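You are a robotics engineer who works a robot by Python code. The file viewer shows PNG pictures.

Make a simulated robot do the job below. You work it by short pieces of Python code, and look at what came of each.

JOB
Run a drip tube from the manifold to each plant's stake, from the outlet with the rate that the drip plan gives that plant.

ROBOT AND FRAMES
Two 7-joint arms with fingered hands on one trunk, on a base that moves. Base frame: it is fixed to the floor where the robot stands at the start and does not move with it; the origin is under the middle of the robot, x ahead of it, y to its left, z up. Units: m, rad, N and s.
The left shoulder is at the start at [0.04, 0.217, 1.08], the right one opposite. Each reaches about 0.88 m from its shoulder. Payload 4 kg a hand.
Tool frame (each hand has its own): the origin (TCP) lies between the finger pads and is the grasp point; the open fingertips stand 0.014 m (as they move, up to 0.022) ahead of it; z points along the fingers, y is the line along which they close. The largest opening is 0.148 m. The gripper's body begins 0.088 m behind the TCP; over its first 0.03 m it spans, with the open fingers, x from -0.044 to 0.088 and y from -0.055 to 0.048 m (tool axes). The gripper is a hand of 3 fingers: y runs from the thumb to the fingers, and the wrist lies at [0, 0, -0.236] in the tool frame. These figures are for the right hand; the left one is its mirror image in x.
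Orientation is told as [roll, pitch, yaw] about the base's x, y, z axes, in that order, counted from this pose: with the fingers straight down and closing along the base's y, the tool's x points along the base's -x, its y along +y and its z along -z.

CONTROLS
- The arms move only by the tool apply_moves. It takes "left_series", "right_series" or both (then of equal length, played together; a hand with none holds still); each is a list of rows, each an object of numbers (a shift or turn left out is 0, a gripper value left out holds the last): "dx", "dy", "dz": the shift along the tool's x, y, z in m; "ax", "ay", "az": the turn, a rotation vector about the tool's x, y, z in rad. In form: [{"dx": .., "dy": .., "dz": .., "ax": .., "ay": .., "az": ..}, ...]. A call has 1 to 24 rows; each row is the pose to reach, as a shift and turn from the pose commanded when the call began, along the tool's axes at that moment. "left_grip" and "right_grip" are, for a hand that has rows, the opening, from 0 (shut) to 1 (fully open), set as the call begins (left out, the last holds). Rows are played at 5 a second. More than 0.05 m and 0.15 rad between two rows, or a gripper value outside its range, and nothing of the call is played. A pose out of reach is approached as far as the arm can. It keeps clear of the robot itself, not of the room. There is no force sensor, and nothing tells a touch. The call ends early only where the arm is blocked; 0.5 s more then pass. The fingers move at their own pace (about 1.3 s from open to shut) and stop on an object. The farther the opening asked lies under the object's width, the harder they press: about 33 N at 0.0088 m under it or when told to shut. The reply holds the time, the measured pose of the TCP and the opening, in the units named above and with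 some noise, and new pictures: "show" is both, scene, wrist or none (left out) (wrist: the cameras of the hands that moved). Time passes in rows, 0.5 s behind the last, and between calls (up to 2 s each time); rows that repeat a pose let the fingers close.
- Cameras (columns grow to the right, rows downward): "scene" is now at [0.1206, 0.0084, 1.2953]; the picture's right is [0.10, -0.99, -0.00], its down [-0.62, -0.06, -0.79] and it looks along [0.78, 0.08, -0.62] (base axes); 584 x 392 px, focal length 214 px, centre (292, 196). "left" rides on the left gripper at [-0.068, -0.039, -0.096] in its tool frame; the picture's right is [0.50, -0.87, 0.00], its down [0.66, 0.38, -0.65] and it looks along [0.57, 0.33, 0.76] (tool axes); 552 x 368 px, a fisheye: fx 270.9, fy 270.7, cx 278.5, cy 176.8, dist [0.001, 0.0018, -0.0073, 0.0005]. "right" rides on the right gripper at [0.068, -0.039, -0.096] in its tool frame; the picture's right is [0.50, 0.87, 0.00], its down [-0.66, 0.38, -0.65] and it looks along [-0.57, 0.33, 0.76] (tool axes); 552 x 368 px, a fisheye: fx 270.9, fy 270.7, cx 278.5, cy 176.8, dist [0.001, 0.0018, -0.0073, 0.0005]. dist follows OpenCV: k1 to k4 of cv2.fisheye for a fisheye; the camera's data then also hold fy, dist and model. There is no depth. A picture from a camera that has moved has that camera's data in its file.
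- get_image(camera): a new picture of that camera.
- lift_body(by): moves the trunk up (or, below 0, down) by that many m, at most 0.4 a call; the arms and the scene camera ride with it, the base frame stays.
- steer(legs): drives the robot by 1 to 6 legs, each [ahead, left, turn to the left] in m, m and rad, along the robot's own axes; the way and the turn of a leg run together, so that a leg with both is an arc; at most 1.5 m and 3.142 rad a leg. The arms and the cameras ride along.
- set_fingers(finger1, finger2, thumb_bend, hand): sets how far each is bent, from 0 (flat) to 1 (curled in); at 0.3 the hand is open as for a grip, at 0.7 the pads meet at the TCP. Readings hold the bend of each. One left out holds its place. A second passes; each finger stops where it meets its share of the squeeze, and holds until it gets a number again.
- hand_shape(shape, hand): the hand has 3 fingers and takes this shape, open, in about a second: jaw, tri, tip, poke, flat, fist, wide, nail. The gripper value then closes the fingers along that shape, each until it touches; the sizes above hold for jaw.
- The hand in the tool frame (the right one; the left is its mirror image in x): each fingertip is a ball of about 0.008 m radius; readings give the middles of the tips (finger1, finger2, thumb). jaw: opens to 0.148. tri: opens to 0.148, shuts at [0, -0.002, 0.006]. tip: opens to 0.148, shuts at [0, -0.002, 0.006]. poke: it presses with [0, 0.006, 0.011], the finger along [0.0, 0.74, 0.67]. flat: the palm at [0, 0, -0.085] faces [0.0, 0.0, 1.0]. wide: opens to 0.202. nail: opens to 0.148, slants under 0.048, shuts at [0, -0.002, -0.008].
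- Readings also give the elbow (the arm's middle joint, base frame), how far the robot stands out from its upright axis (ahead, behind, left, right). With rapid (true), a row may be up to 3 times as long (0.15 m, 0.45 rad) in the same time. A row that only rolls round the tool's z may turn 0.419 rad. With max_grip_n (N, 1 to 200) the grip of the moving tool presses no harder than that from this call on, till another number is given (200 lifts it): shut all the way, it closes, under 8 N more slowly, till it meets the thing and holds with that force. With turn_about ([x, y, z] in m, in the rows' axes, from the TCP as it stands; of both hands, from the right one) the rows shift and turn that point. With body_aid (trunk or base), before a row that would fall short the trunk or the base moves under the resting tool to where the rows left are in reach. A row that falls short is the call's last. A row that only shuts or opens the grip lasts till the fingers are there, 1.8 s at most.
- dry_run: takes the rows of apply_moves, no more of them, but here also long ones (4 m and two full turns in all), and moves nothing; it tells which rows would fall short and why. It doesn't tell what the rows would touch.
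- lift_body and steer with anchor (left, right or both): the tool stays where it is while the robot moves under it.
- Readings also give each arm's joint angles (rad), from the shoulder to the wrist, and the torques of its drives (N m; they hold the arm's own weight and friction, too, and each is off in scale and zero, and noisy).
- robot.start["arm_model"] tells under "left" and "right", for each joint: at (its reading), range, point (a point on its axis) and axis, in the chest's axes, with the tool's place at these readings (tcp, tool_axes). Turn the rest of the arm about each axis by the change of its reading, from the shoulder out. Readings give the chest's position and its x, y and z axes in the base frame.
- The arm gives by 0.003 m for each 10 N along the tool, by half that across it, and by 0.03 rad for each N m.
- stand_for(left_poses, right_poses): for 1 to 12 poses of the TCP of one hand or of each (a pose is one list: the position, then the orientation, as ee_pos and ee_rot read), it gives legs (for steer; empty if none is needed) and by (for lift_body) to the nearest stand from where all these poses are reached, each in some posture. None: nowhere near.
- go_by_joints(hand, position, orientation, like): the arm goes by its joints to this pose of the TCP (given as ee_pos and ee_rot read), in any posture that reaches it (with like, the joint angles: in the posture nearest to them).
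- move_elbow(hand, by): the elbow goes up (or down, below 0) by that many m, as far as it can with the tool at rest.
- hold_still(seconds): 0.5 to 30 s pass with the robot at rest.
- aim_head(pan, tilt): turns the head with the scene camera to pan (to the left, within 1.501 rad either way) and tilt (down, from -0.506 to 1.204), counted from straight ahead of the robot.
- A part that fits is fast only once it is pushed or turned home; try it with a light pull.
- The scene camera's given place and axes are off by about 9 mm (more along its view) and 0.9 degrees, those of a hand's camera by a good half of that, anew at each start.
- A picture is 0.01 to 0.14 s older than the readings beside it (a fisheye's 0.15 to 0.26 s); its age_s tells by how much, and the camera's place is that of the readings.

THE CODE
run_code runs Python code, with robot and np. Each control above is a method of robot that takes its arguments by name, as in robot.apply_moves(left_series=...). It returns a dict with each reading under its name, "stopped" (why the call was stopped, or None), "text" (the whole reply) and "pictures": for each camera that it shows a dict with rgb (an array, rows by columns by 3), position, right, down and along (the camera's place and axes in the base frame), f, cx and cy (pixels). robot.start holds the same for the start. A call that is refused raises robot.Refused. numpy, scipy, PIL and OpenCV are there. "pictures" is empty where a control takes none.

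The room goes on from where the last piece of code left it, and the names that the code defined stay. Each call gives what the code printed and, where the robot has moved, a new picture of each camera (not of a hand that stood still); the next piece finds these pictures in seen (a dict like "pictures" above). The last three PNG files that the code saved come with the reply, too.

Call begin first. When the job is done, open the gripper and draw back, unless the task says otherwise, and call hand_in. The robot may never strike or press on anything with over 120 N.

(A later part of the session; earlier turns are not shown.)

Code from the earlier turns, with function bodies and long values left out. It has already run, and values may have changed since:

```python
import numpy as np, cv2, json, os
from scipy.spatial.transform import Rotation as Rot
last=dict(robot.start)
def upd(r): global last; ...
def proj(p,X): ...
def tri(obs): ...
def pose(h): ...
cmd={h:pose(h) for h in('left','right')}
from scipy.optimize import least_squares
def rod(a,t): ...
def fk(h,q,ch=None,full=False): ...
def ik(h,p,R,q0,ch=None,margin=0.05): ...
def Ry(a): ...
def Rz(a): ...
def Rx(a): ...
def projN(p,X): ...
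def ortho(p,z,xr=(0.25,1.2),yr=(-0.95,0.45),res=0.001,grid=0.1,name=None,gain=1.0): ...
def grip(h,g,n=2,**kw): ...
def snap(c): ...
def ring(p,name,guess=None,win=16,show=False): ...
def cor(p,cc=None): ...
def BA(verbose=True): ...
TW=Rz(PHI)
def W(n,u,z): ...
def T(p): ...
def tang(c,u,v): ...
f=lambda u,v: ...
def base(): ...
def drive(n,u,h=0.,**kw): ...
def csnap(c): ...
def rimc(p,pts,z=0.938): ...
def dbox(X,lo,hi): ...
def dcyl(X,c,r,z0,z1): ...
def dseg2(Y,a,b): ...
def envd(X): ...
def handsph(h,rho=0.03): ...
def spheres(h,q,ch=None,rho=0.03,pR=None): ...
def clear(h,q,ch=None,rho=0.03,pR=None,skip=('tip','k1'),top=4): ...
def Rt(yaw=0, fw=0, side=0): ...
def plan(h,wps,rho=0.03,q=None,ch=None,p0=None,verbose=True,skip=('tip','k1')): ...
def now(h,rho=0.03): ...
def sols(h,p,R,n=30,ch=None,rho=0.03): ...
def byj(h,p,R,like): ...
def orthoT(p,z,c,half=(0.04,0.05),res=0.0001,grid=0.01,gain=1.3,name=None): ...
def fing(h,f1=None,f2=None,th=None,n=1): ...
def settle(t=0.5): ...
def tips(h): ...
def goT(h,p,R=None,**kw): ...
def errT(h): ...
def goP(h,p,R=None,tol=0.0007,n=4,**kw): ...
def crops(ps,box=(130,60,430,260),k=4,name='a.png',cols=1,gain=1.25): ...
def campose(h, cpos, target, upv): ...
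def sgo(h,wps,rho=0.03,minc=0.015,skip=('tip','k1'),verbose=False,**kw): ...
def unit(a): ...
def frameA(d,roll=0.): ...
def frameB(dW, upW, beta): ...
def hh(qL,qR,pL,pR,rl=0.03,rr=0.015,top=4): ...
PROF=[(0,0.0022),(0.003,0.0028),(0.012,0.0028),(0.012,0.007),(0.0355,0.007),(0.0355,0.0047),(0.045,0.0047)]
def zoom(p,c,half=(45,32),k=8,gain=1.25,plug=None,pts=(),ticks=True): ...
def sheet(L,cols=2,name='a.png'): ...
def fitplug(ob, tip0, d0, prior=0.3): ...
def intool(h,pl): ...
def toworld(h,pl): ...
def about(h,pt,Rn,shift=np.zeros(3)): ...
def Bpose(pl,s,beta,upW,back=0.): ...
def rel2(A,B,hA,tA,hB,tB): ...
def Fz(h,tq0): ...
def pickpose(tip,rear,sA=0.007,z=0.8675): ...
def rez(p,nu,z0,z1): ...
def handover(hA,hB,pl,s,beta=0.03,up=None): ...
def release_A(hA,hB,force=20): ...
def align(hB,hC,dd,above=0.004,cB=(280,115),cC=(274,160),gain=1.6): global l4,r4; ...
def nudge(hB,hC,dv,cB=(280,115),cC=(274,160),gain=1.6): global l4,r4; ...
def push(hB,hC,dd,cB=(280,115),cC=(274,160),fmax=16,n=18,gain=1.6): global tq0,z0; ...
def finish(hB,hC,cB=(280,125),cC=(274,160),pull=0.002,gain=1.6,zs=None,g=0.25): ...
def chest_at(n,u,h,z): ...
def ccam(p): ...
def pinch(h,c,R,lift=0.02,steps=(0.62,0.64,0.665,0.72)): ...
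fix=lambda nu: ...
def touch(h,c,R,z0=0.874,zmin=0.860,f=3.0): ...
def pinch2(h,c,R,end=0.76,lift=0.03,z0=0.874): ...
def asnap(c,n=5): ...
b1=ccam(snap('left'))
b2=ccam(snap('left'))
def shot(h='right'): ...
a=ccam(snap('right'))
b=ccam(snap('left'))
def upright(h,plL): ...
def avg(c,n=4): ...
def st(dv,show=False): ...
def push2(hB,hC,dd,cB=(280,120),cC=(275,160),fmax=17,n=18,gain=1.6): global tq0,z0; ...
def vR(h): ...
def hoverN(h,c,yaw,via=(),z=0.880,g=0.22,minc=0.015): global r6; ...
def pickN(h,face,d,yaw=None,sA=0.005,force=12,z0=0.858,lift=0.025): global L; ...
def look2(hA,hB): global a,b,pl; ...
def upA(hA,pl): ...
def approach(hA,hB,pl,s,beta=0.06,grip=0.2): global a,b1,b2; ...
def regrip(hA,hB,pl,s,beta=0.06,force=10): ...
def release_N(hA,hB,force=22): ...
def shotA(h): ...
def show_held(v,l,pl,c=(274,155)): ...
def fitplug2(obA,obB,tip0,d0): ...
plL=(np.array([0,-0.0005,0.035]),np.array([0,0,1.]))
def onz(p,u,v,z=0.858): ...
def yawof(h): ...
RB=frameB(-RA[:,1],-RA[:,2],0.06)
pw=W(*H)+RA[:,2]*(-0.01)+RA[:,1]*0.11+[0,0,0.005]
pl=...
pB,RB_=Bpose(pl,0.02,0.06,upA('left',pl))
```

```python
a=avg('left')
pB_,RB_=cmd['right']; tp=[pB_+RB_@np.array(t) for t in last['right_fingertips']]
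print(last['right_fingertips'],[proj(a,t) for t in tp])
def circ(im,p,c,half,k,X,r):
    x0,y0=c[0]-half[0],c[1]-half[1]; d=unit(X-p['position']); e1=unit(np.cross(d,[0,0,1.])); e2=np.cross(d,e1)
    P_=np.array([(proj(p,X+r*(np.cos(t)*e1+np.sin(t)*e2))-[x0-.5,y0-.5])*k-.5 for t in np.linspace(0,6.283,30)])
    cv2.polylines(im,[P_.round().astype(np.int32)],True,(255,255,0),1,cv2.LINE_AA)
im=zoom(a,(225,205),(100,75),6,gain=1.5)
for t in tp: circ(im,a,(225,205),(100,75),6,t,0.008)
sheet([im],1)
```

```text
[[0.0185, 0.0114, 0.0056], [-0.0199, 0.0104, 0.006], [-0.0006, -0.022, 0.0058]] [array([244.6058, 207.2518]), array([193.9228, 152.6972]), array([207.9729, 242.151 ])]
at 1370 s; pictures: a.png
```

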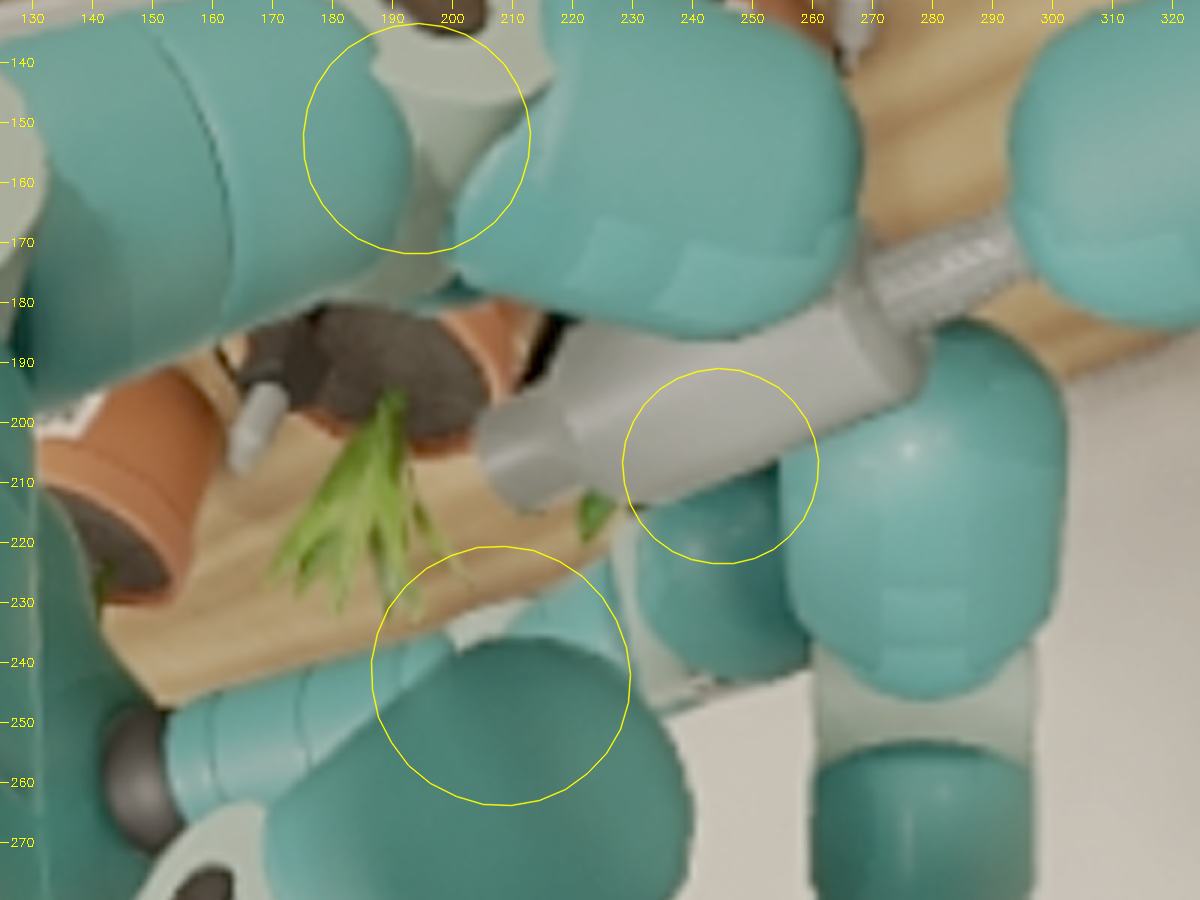

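```python
def fitplug3(obA,obB,tip0,d0,th,thpx,wt=0.5):
    def f(x):
        tip=x[:3]; dd=unit(x[3:6]); off=x[6:]; r=[]
        for ob,o in((obA,off),(obB,0*off)):
            for p,s,u,v in ob: r+=list(proj(p,tip+o-dd*s)-[u,v])
        r+=list(wt*(proj(obA[0][0],th+off)-thpx))
        return np.r_[r,off/0.006,10*(np.linalg.norm(x[3:6])-1)]
    s=least_squares(f,np.r_[tip0,unit(d0),0,0,0],x_scale=[.001]*3+[.05]*3+[.001]*3); print('res',s.fun[:-4].round(1),'off',T(s.x[6:]))
    return s.x[:3],unit(s.x[3:6])
pl2=fitplug3([(a,.012,271,180.5),(a,.045,208,207.3),(a,.0355,225,199)],[(b1,.045,274.5,180.5),(b1,.0355,274,166.5),(b2,.045,274.3,143.8),(b2,.0355,274,134)],*pl,tp[2],np.array([213,260.]))
print(T(pl2[0]),T(pl2[1]))
pB,RB_=Bpose(pl2,0.02,0.06,upA('left',pl2)); print(cmd['right'][1].T@(pB-cmd['right'][0]))
sheet([zoom(b1,(276,160),(45,32),8,gain=1.7,plug=pl2),zoom(b2,(276,125),(45,32),8,gain=1.7,plug=pl2)])
```

```text
res [ 0.5 -0.1 -0.1 -0.6 -0.8  1.  -0.2 -2.6 -0.4 -0.3  0.8  1.1  0.4  2.4
  0.4 -0.8] off [ 0.0049 -0.0006  0.0041]
[0.6268 0.0307 1.2371] [ 0.1061  0.9909 -0.0826]
[-0.0037  0.0042  0.0082]
at 1370 s; pictures: a.png
```

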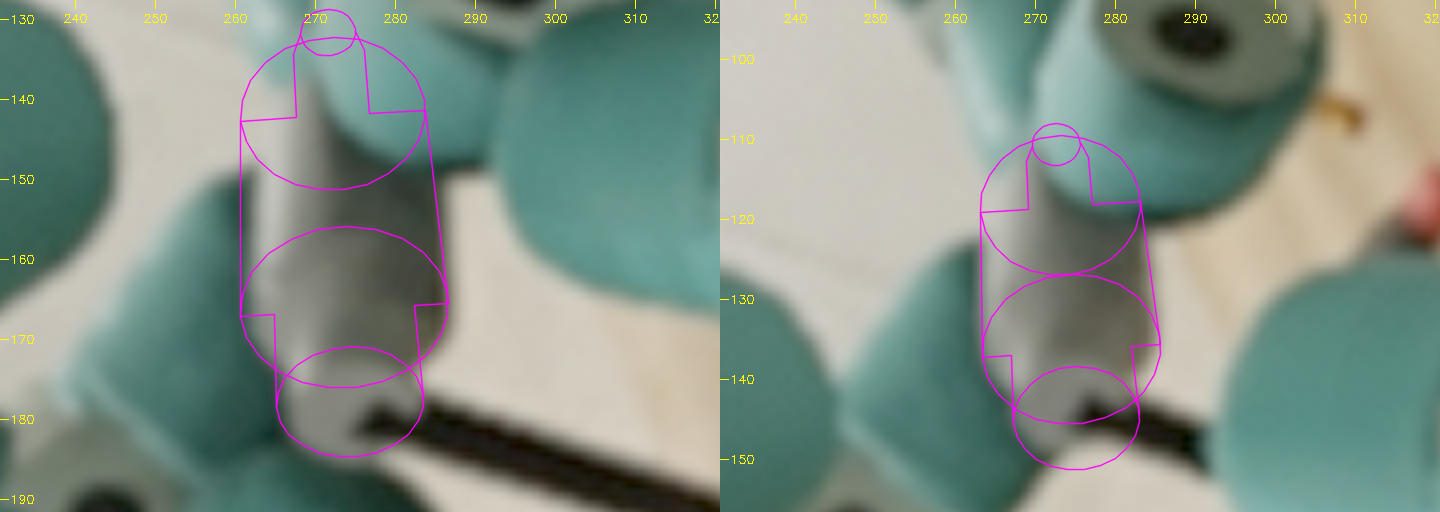

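```python
print(PROF)
a=avg('left'); b1=avg('right')
pA_,RA_=cmd['left']; tpA=[pA_+RA_@np.array(t) for t in last['left_fingertips']]
pB_,RB_=cmd['right']; tp=[pB_+RB_@np.array(t) for t in last['right_fingertips']]
ims=[]
for p,c in((a,(250,205)),(b1,(270,165))):
    im=zoom(p,c,(90,90),4,gain=1.5)
    for t in tp+tpA: circ(im,p,c,(90,90),4,t,0.008)
    ims.append(im)
sheet(ims)
for h in('left','right'):
    print(h,errT(h),T(Rot.from_matrix(pose(h)[1]@cmd[h][1].T).as_rotvec()))
```

```text
[(0, 0.0022), (0.003, 0.0028), (0.012, 0.0028), (0.012, 0.007), (0.0355, 0.007), (0.0355, 0.0047), (0.045, 0.0047)]
left [-0.0023  0.0001 -0.0012] [-0.0007  0.0031 -0.0006]
right [ 0.0003 -0.0006  0.0009] [-0.0052 -0.0007  0.0037]
at 1370 s; pictures: a.png
```

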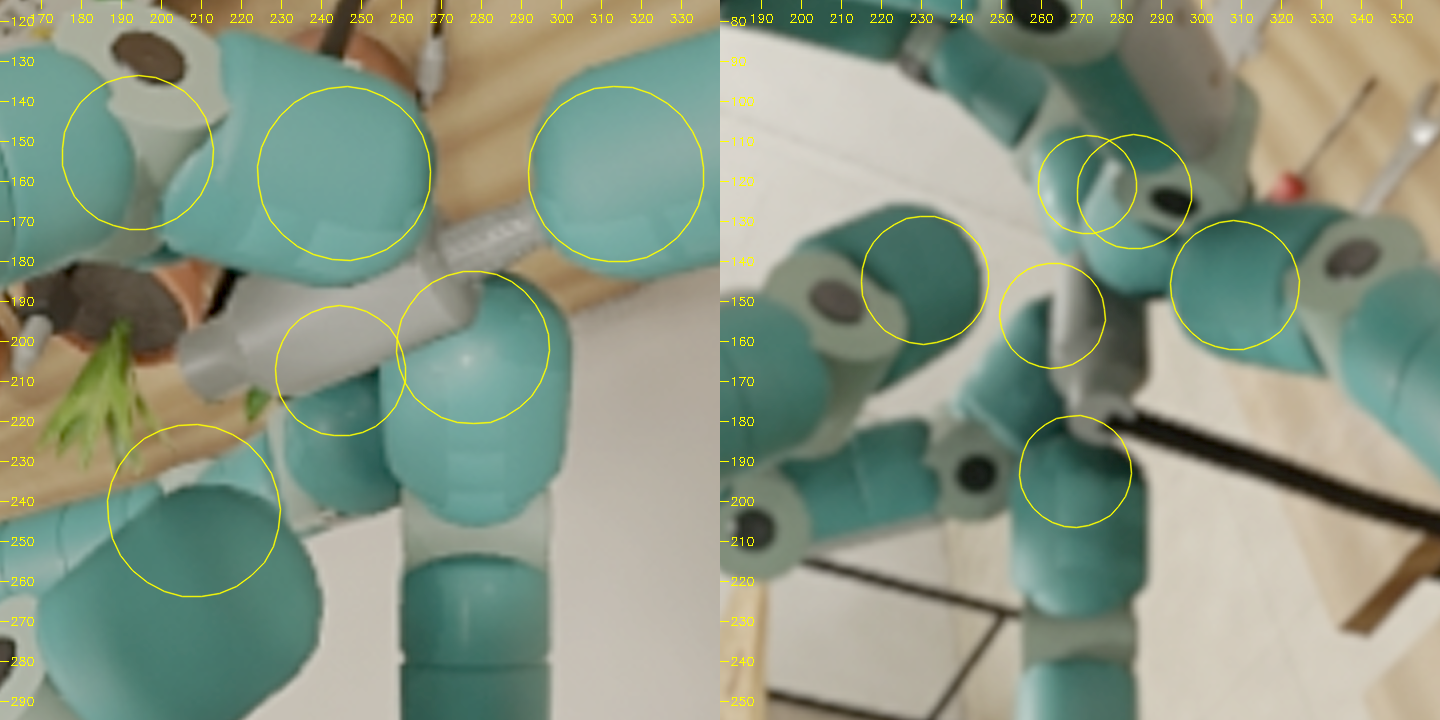

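```python
pl=(0.8*pl2[0]+0.2*pl[0],unit(0.7*pl2[1]+0.3*pl[1]))
regrip('left','right',pl,0.020)
```

```text
shift in tool [-0.003   0.0035  0.0068]
right [ 0.6248 -0.0056  1.2417] err [0.0014 0.0006 0.0005] q [1.438, 0.37, -1.492, 1.676, -1.155, 0.291, -0.695] way (0.077, 'sign', 'elbow') now (0.085, 'sign', 'elbow')
[[0.0095, 0.007, 0.0063], [-0.0096, 0.0072, 0.007], [0.0002, -0.0122, 0.0052]] 0.0074 [[-0.0121, 0.0068, -0.01], [0.0127, 0.0068, -0.0104], [-0.0004, -0.0151, -0.0109]]
at 1377 s; pictures: scene, right, a.png
```

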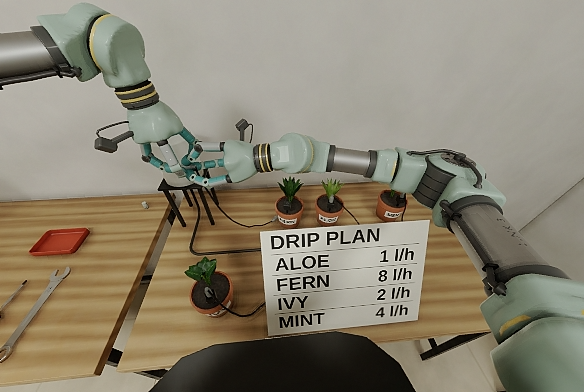

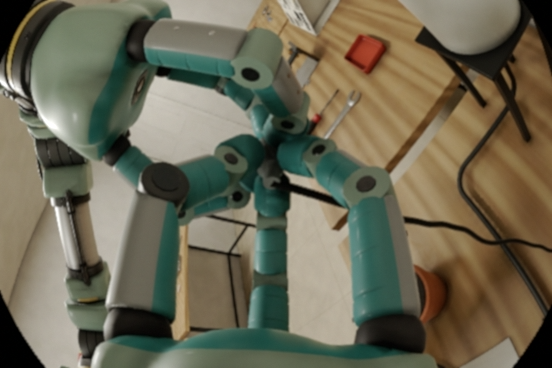

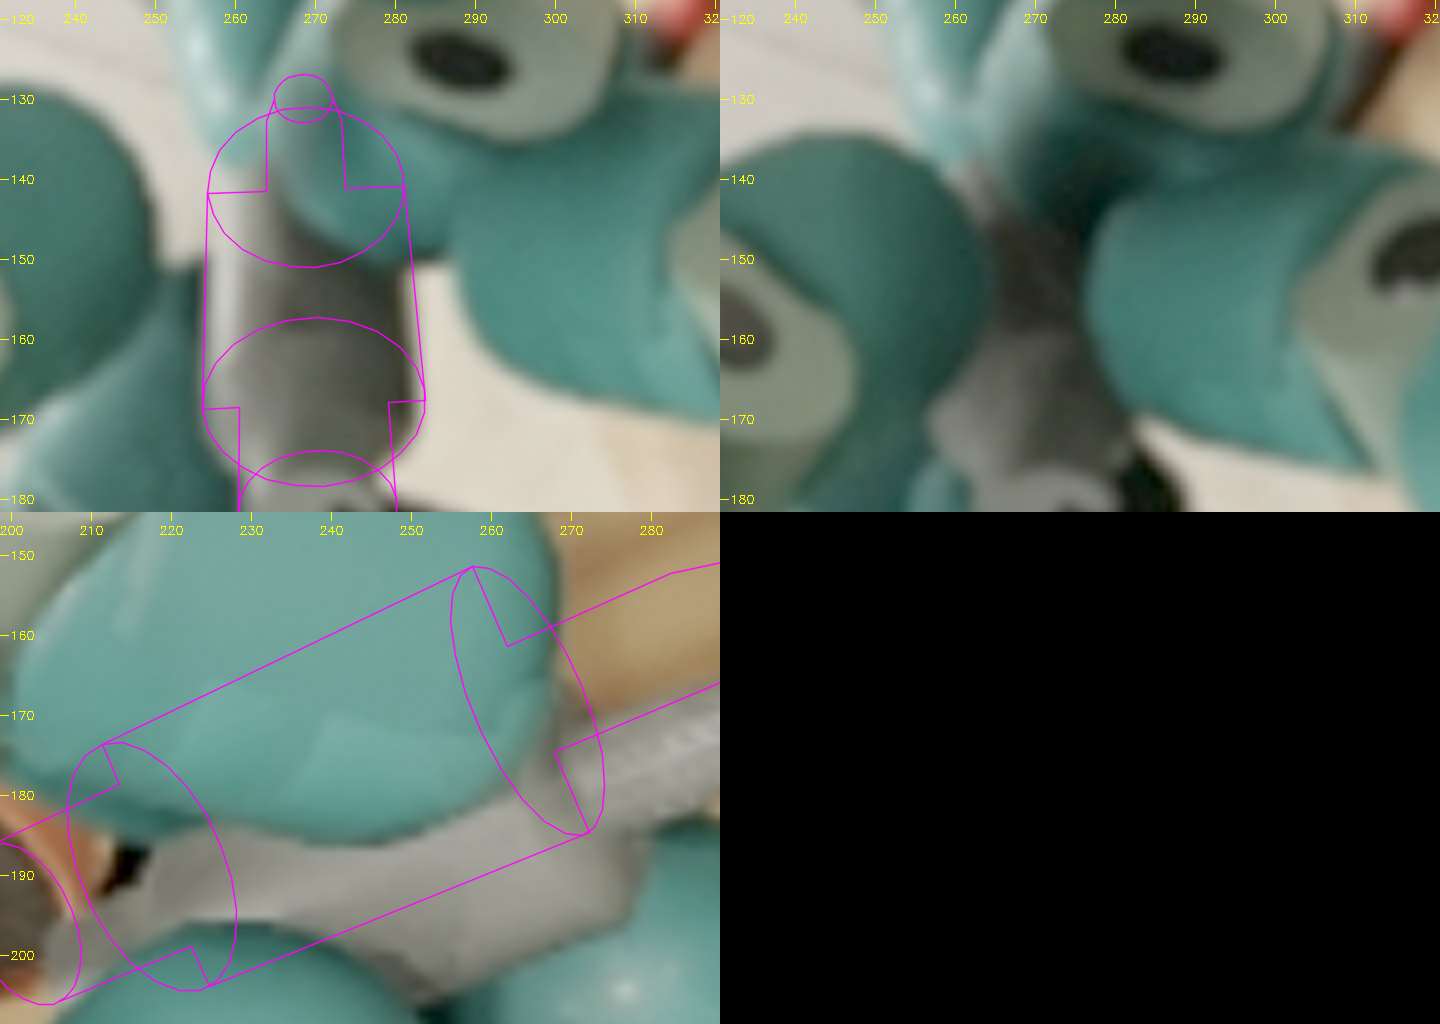

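```python
v,l=release_N('left','right')
show_held(v,l,pl)
```

```text
[[0.0095, 0.007, 0.0063], [-0.0103, 0.0076, 0.0054], [-0.0003, -0.0116, 0.0065]] 0.0074
[[0.0101, 0.0062, 0.0058], [-0.0102, 0.006, 0.0048], [-0.0002, -0.0119, 0.0063]] 0.0071 [[-0.0202, 0.0114, -0.008], [0.0202, 0.0109, -0.0075], [0.0, -0.0229, -0.008]]
left [0.6343 0.0541 1.2736] err [ 0.0001 -0.0008  0.0025] q [2.117, 0.656, -1.887, 1.415, -1.693, 1.951, 1.529] way (0.106, 'tank', 'k2') now (0.108, 'tank', 'k2')
[[0.0101, 0.0062, 0.0058], [-0.0102, 0.006, 0.0048], [-0.0002, -0.0119, 0.0063]] 0.0067
at 1386 s; pictures: scene, left, a.png
```

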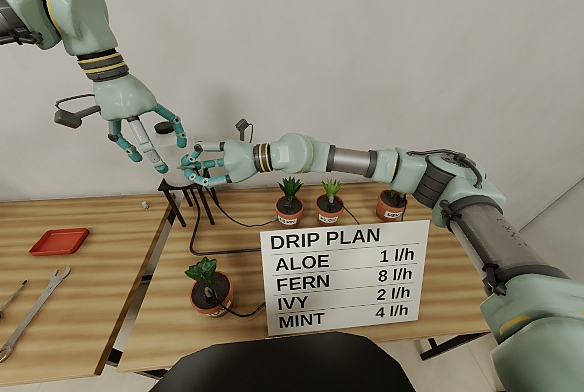

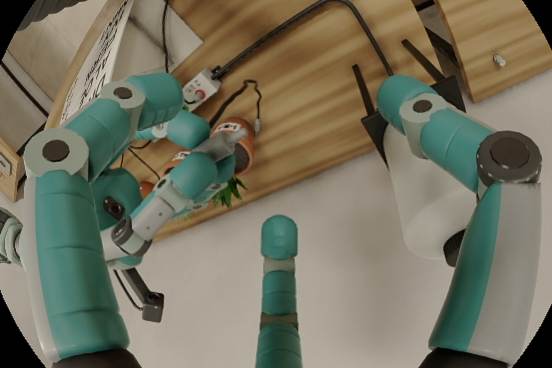

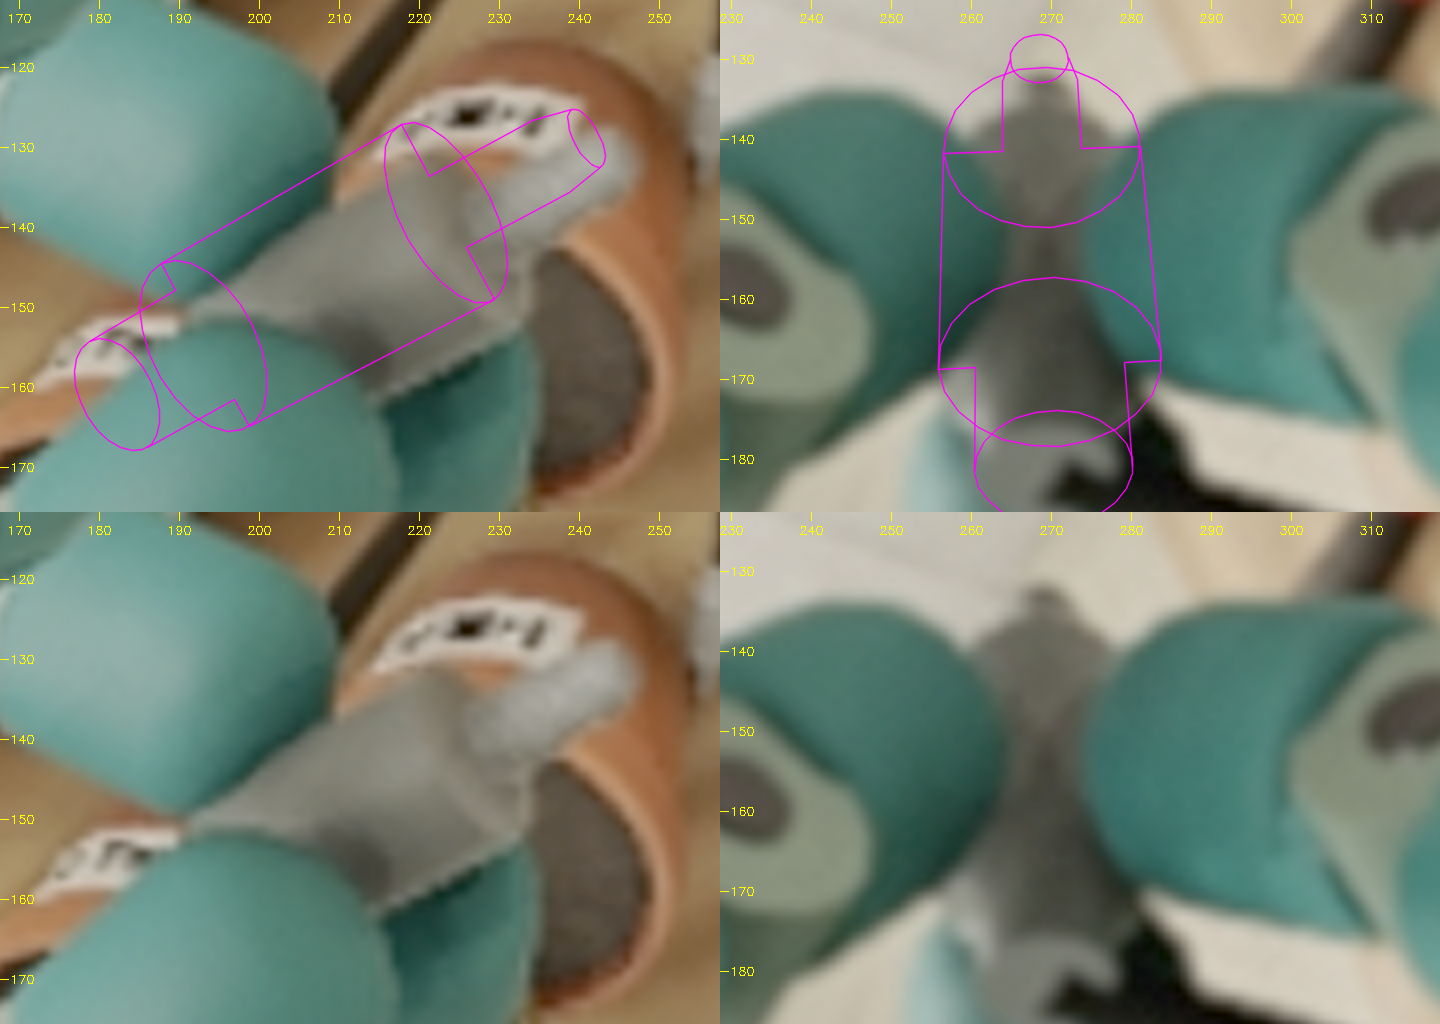

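```python
print(plL)
pR,RR=cmd['right']
plL_old=plL
pl3=fitplug([(l,0,269,134.3),(l,.045,270,181.5),(v,0,243.5,132),(v,.012,227.5,141)],*pl)
print(RR.T@(pl3[0]-pR),RR.T@pl3[1])
sgo('left',[(W(0.60,0.14,1.30),cmd['left'][1]),(W(0.48,0.22,1.28),Rt(2.6))])
RH=cmd['right'][1]
plan('right',[(W(0.66,-0.005,1.30),RH),(W(0.72,-0.005,1.36),RH)])
```

```text
(array([ 0.    , -0.0005,  0.035 ]), array([0., 0., 1.]))
res [ 1.7 -5.2  0.3 -0.8 -1.9 -1.4 -3.5 -1.3]
[ 0.0015 -0.0011  0.0353] [ 0.0154 -0.0337  0.9993]
left [0.4774 0.2186 1.2785] err [-0.0026 -0.0014 -0.0015] q [2.52, 1.166, -2.124, 1.902, -1.93, 2.225, 0.913] way (0.117, 'tank', 'k2') now (0.267, 'tank', 'k2')
[ 0.66  -0.005  1.3  ] ik 0.000 q [ 1.48  0.32 -1.36  1.49 -1.08  0.51 -0.85] elb [ 0.49 -0.48  1.29] 
   way [(0.088, 'sign', 'elbow'), (0.129, 'tank', 'k2'), (0.147, 'strut', 'elbow')] end [(0.101, 'sign', 'elbow'), (0.124, 'tank', 'k2')]
[ 0.72  -0.005  1.36 ] ik 0.000 q [ 1.56  0.19 -1.25  1.12 -1.01  0.8  -1.09] elb [ 0.5  -0.43  1.33] 
   way [(0.109, 'sign', 'elbow'), (0.122, 'tank', 'k2'), (0.171, 'strut', 'elbow')] end [(0.131, 'sign', 'elbow'), (0.136, 'tank', 'k2')]
at 1389 s; pictures: scene, left
```

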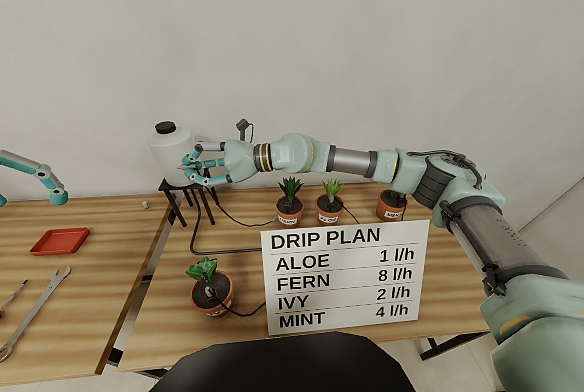

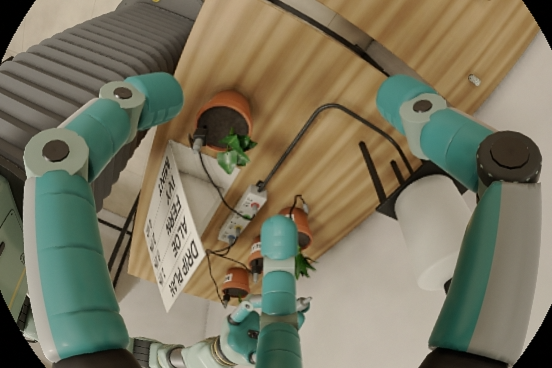

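```python
sgo('right',[(W(0.70,-0.03,1.28),RH),(W(0.72,-0.035,1.315),RH)],step=0.008); settle()
s1=csnap('scene')
sgo('right',[(W(0.72,-0.035,1.355),RH)],step=0.004); upd(robot.hold_still(seconds=2))
s_=csnap('scene'); sheet([zoom(s1,(245,200),(60,60),6),zoom(s_,(245,200),(60,60),6)],2); print(last['right_fingertips'])
```

```text
right [ 0.7206 -0.0338  1.3174] err [0.0006 0.0012 0.0024] q [1.477, 0.269, -1.237, 1.218, -1.038, 0.784, -1.115] way (0.072, 'sign', 'elbow') now (0.102, 'sign', 'elbow')
right [ 0.7201 -0.0348  1.3559] err [0.0001 0.0002 0.0009] q [1.546, 0.26, -1.236, 1.196, -1.038, 0.813, -1.072] way (0.111, 'sign', 'elbow') now (0.126, 'sign', 'elbow')
[[0.0101, 0.0062, 0.0058], [-0.01, 0.0059, 0.0062], [-0.0001, -0.0105, 0.0058]]
at 1398 s; pictures: scene, right, a.png
```

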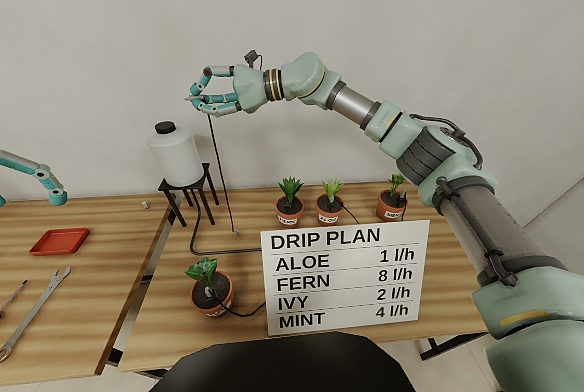

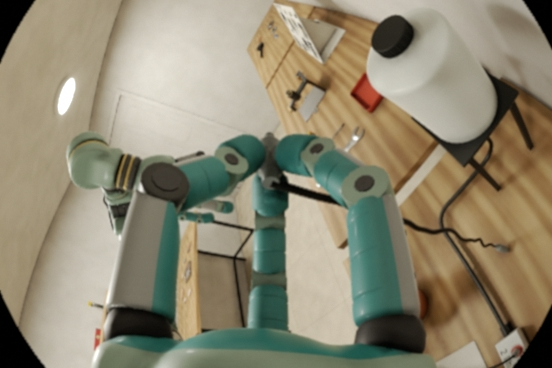

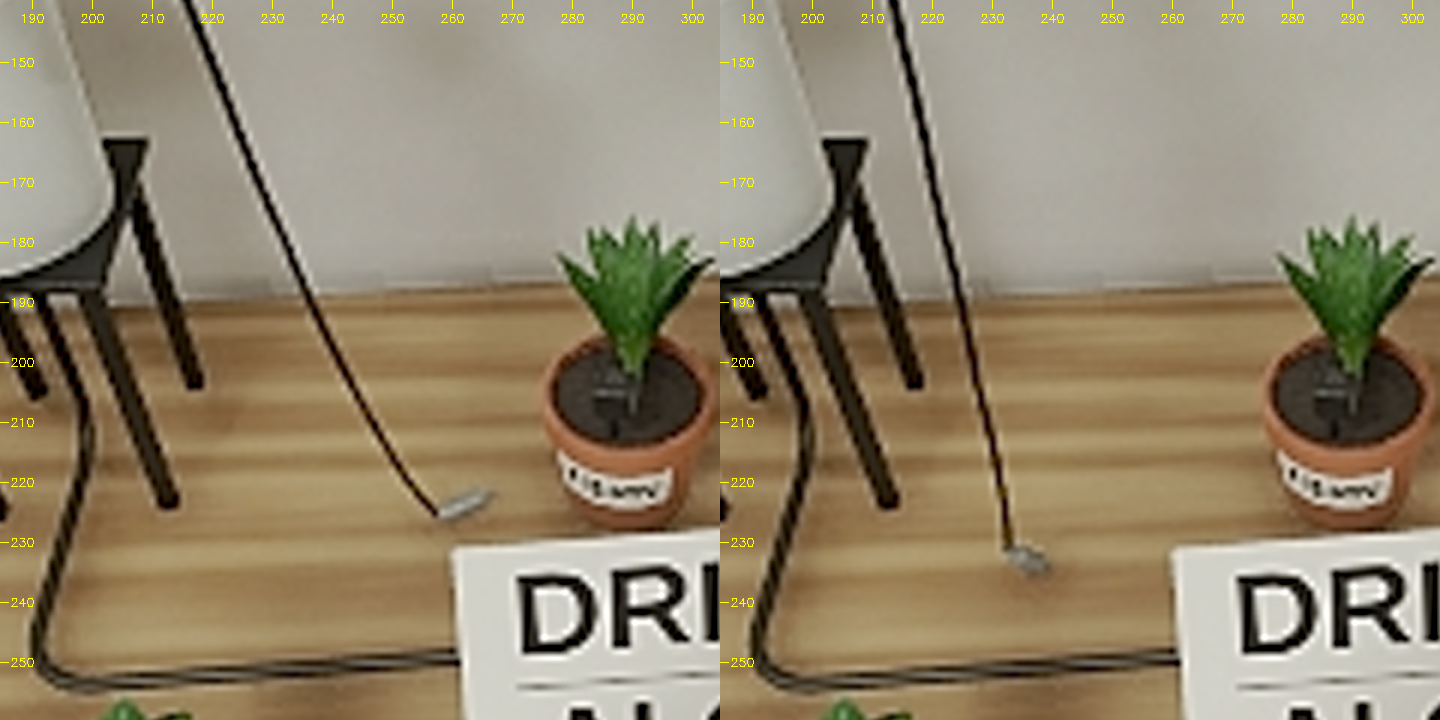

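```python
sgo('right',[(W(0.72,-0.035,1.395),RH)],step=0.005); upd(robot.hold_still(seconds=1)); s1=csnap('scene')
sgo('right',[(W(0.722,0.0,1.395),RH)],step=0.004); upd(robot.hold_still(seconds=3))
s_=csnap('scene'); r_=ccam(snap('right')); sheet([zoom(s1,(235,225),(36,36),10),zoom(s_,(235,225),(36,36),10),zoom(r_,(490,240),(36,36),10)],2); print(last['right_fingertips'])
```

```text
right [ 0.7197 -0.0344  1.3958] err [-0.0003  0.0006  0.0008] q [1.62, 0.244, -1.227, 1.15, -1.035, 0.862, -1.044] way (0.137, 'sign', 'elbow') now (0.153, 'sign', 'elbow')
right [ 0.722  -0.0006  1.3947] err [ 0.     -0.0006 -0.0003] q [1.63, 0.162, -1.236, 1.082, -1.045, 0.838, -1.035] way (0.152, 'sign', 'elbow') now (0.156, 'sign', 'elbow')
[[0.0092, 0.0063, 0.0062], [-0.01, 0.0059, 0.0062], [-0.0001, -0.0105, 0.0058]]
at 1407 s; pictures: scene, right, a.png
```

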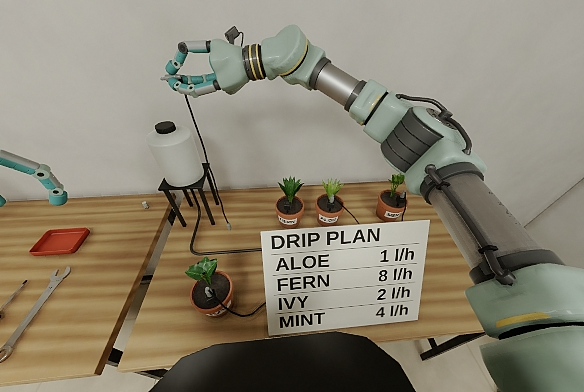

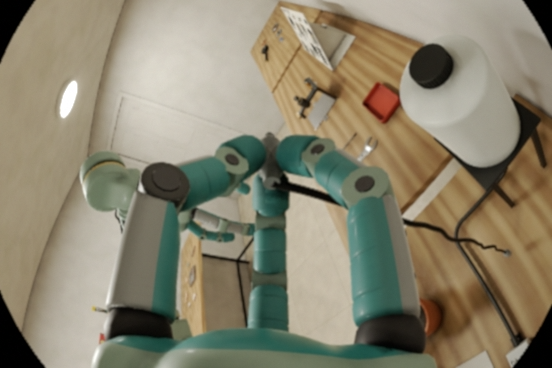

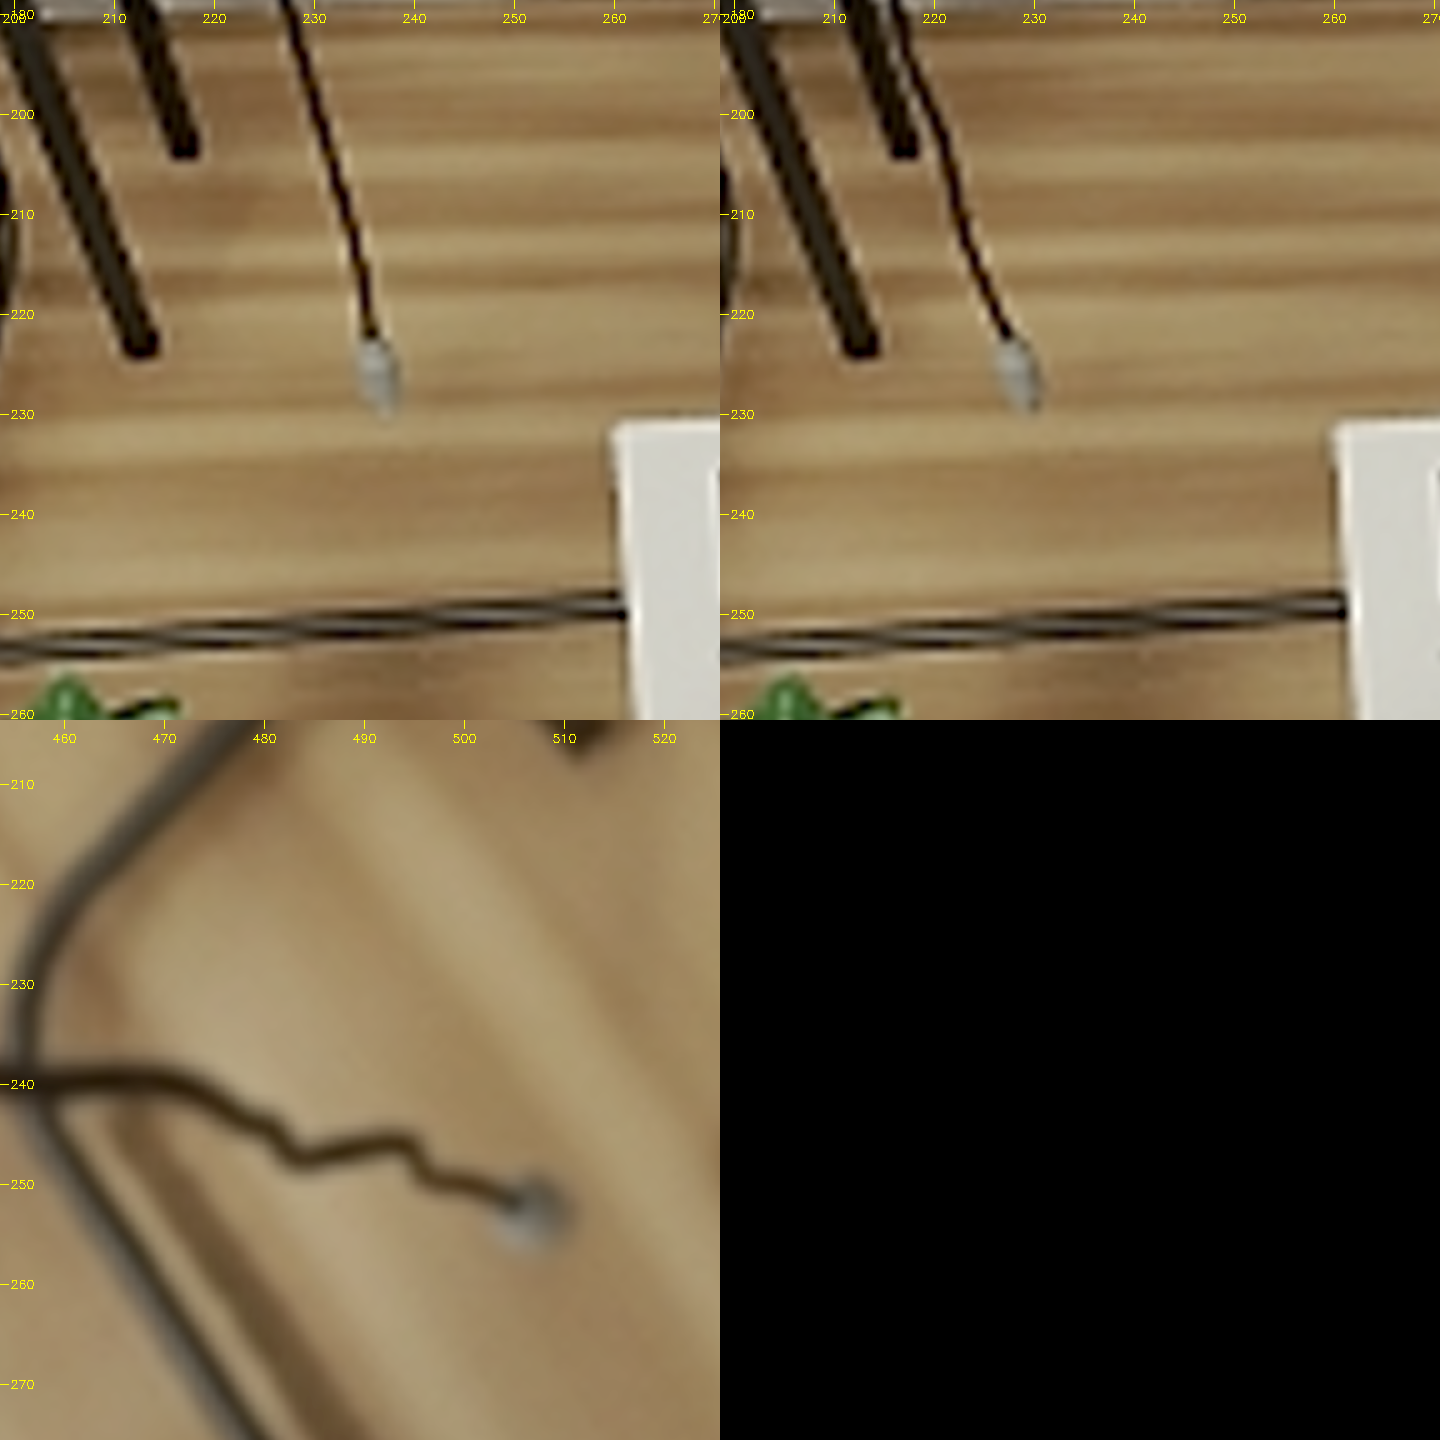

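```python
X,e=tri([(s_,228.2,226),(r_,506.5,253)]); print(T(X),e)
print(onz(s_,229.5,229.5,0.85),onz(s_,229.5,229.5,0.88))
```

```text
[ 0.7199 -0.0071  0.9047] [array([-0.2,  0. ]), array([0.3, 0.3])]
[0.7466 0.0006] [ 0.723  -0.0076]
at 1407 s; pictures: none, as the robot has not moved
```

```python
sgo('right',[(W(0.733,0.0,1.385),RH),(W(0.733,-0.005,1.362),RH)],step=0.003); upd(robot.hold_still(seconds=1)); s0=csnap('scene')
sgo('right',[(W(0.733,-0.04,1.352),RH),(W(0.733,-0.08,1.33),RH)],step=0.005); settle(); s1=csnap('scene')
sgo('right',[(W(0.733,-0.12,1.29),RH)],step=0.006); settle(); s_=csnap('scene')
sheet([zoom(x,(240,222),(36,30),8) for x in(s0,s1,s_)],3)
```

```text
right [ 0.7328 -0.0063  1.3632] err [-0.0002 -0.0013  0.0012] q [1.569, 0.159, -1.222, 1.052, -1.042, 0.855, -1.119] way (0.131, 'sign', 'elbow') now (0.134, 'sign', 'elbow')
right [ 0.7333 -0.0809  1.3303] err [ 0.0003 -0.0009  0.0003] q [1.484, 0.332, -1.192, 1.183, -1.031, 0.906, -1.196] way (0.105, 'sign', 'elbow') now (0.107, 'sign', 'elbow')
right [ 0.7346 -0.1202  1.2904] err [ 0.0016 -0.0002  0.0004] q [1.398, 0.414, -1.166, 1.222, -1.019, 0.944, -1.293] way (0.081, 'sign', 'elbow') now (0.083, 'sign', 'elbow')
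at 1418 s; pictures: scene, right, a.png
```

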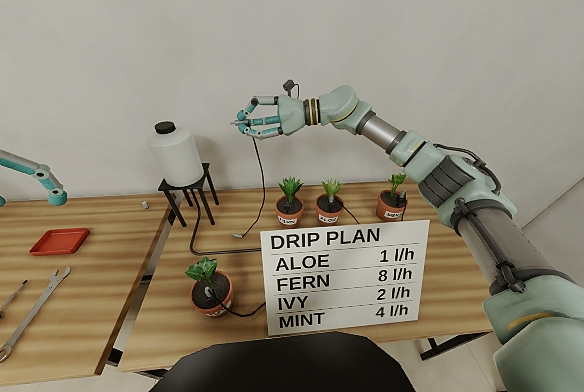

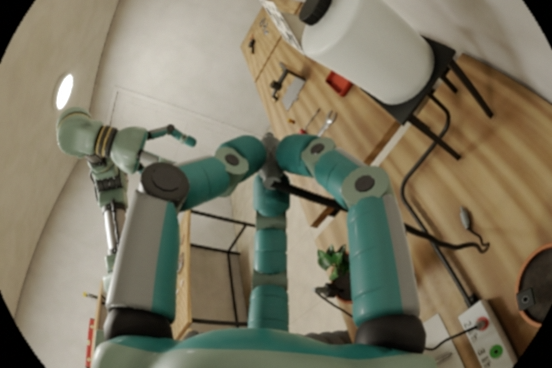

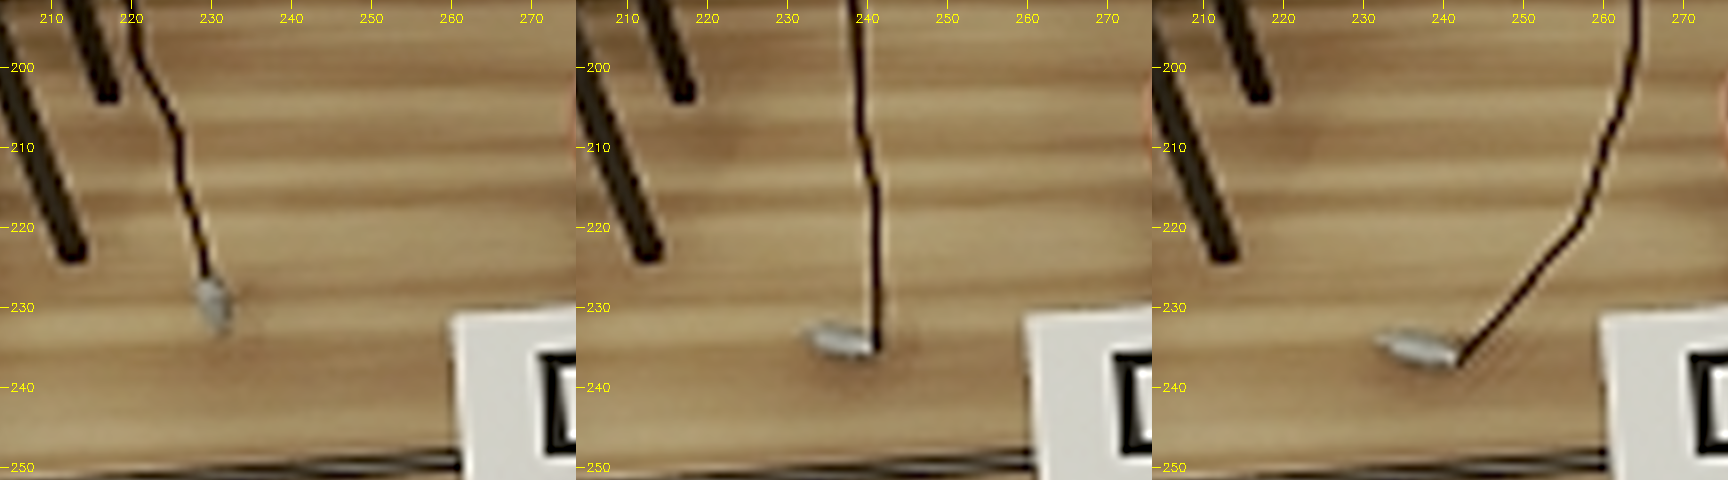

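```python
Rm=TW@Rx(0.75)@TW.T@Rt(2.99)
Rg=Rt(0.3)
wps1=[(W(0.69,-0.14,1.25),Rm),(W(0.675,-0.16,1.21),Rt(2.6,0.05)),(W(0.675,-0.17,1.19),Rt(1.5)),(W(0.68,-0.19,1.18),Rg)]
wps2=[(W(0.68,-0.25,1.10),Rg),(W(0.665,-0.2675,1.0),Rg),(W(0.648,-0.2675,0.96),Rg),(W(0.648,-0.2675,0.91),Rg)]
plan('right',wps1+wps2)
```

```text
[ 0.69 -0.14  1.25] ik 0.000 q [ 1.76  0.35 -1.58  1.19 -1.28  1.34 -1.04] elb [ 0.49 -0.49  1.39] 
   way [(0.111, 'sign', 'elbow'), (0.169, 'strut', 'elbow'), (0.19, 'wall', 'cam')] end [(0.174, 'sign', 'k2'), (0.2, 'tank', 'k2')]
[ 0.675 -0.16   1.21 ] ik 0.000 q [ 2.01  0.01 -2.01  1.06 -1.53  1.7  -0.62] elb [ 0.47 -0.37  1.46] 
   way [(0.146, 'sign', 'k2'), (0.177, 'tank', 'k2'), (0.209, 'fern_plant', 'k2')] end [(0.146, 'sign', 'k2'), (0.177, 'tank', 'k2')]
[ 0.675 -0.17   1.19 ] ik 0.000 q [ 1.98  0.01 -2.03  1.04 -1.5   1.7   0.43] elb [ 0.48 -0.37  1.45] 
   way [(0.144, 'sign', 'k2'), (0.181, 'tank', 'k2'), (0.208, 'fern_plant', 'k2')] end [(0.148, 'sign', 'k2'), (0.184, 'fern_plant', 'k2')]
[ 0.68 -0.19  1.18] ik 0.000 q [ 1.97  0.05 -2.06  1.07 -1.49  1.67  1.63] elb [ 0.48 -0.38  1.45] 
   way [(0.13, 'sign', 'k2'), (0.178, 'fern_plant', 'k2'), (0.199, 'strut', 'k2')] end [(0.13, 'sign', 'k2'), (0.18, 'fern_plant', 'k2')]
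[ 0.68 -0.25  1.1 ] ik 0.000 q [ 1.87  0.21 -2.1   1.24 -1.56  1.48  1.73] elb [ 0.49 -0.44  1.41] 
   way [(0.09, 'sign', 'k2'), (0.1, 'fern_plant', 'k2'), (0.13, 'aloe_plant', 'k2')] end [(0.09, 'sign', 'k2'), (0.1, 'fern_plant', 'k2')]
[ 0.665  -0.2675  1.    ] ik 0.000 q [ 1.71  0.25 -2.13  1.32 -1.65  1.3   1.87] elb [ 0.5  -0.46  1.35] 
   way [(0.046, 'fern_stake', 'k2'), (0.051, 'sign', 'cam'), (0.059, 'fern_plant', 'k2')] end [(0.046, 'fern_stake', 'k2'), (0.051, 'sign', 'cam')]
[ 0.648  -0.2675  0.96  ] ik 0.000 q [ 1.65  0.26 -2.15  1.37 -1.7   1.22  1.96] elb [ 0.5  -0.46  1.33] 
   way [(0.035, 'fern_stake', 'k2'), (0.047, 'sign', 'cam'), (0.056, 'fern', 'k2')] end [(0.035, 'fern_stake', 'k2'), (0.047, 'sign', 'cam')]
[ 0.648  -0.2675  0.91  ] ik 0.000 q [ 1.55  0.24 -2.16  1.29 -1.73  1.16  1.97] elb [ 0.5  -0.45  1.29] 
   way [(0.028, 'fern', 'k2'), (0.033, 'fern_stake', 'k2'), (0.049, 'sign', 'wrist2')] end [(0.028, 'fern', 'k2'), (0.033, 'fern_stake', 'k2')]
at 1418 s; pictures: none, as the robot has not moved
```

```python
sgo('right',wps1,step=0.02,astep=0.08); settle()
s_=csnap('scene'); r_=ccam(snap('right')); print(last['right_fingertips'])
sheet([zoom(s_,(255,205),(60,48),6),zoom(r_,(272,155),(45,36),8,gain=1.6)],2)
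```

```text
right [ 0.679  -0.1908  1.1802] err [-0.001  -0.0008  0.0002] q [2.004, 0.051, -2.107, 1.098, -1.435, 1.63, 1.646] way (0.105, 'sign', 'elbow') now (0.13, 'sign', 'k2')
[[0.0092, 0.0063, 0.0062], [-0.0087, 0.007, 0.0043], [-0.0002, -0.0111, 0.0059]]
at 1432 s; pictures: scene, right, a.png
```

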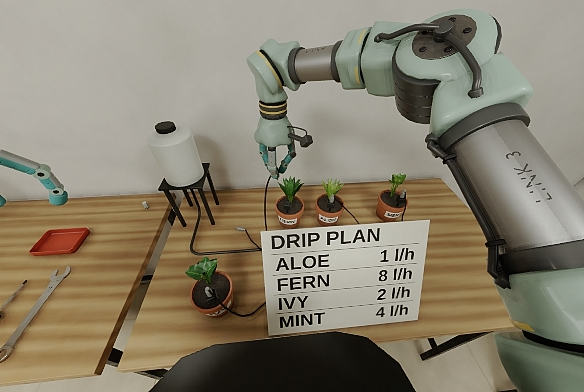

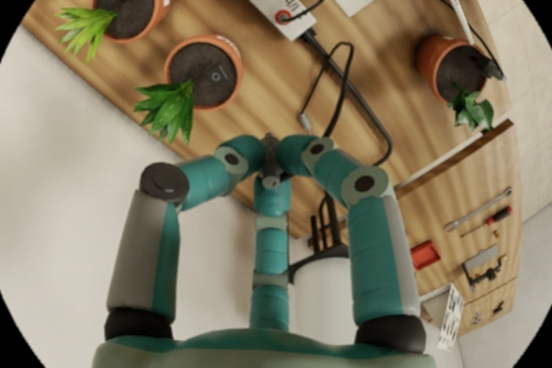

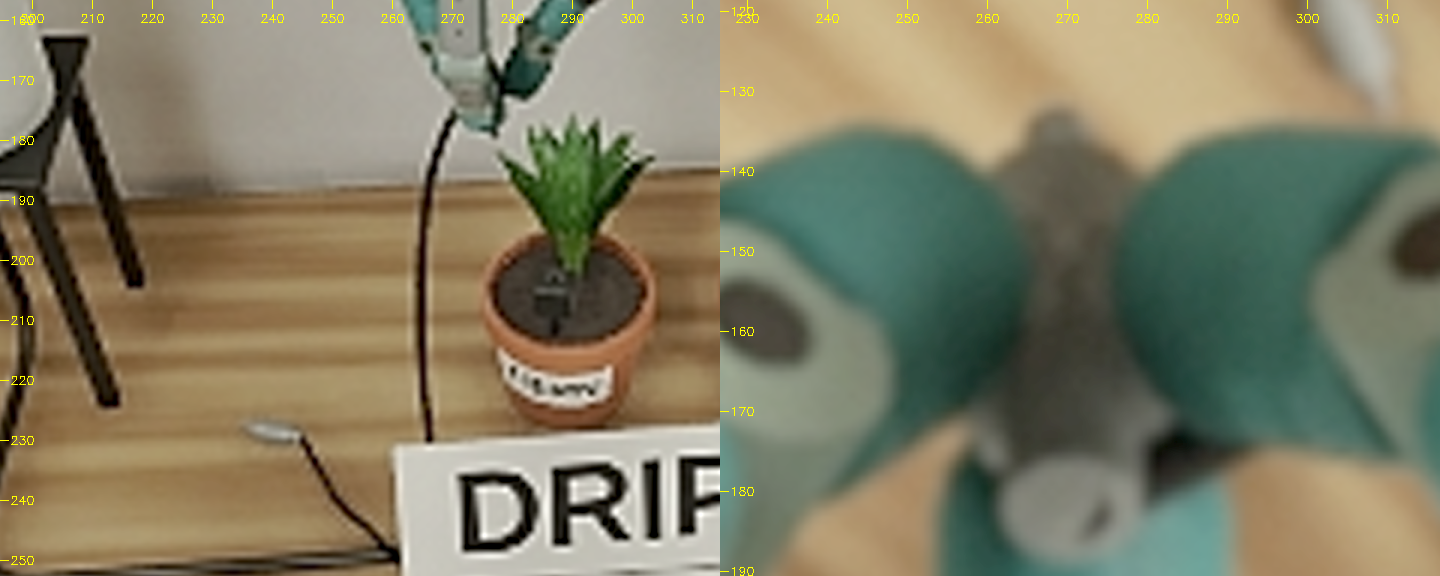

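```python
sgo('right',[(W(0.68,-0.265,1.14),Rg),(W(0.675,-0.275,1.06),Rg)],step=0.012); settle()
s_=csnap('scene'); r_=ccam(snap('right'))
orthoT(r_,0.858,(0.70,-0.13),(0.16,0.2),res=0.0004,grid=0.04,name='a.png')
```

```text
right [ 0.676  -0.2764  1.0595] err [ 0.001  -0.0014 -0.0005] q [1.85, 0.253, -2.182, 1.326, -1.529, 1.349, 1.789] way (0.071, 'fern_plant', 'k2') now (0.07, 'fern_plant', 'k2')
at 1438 s; pictures: scene, right, a.png
```

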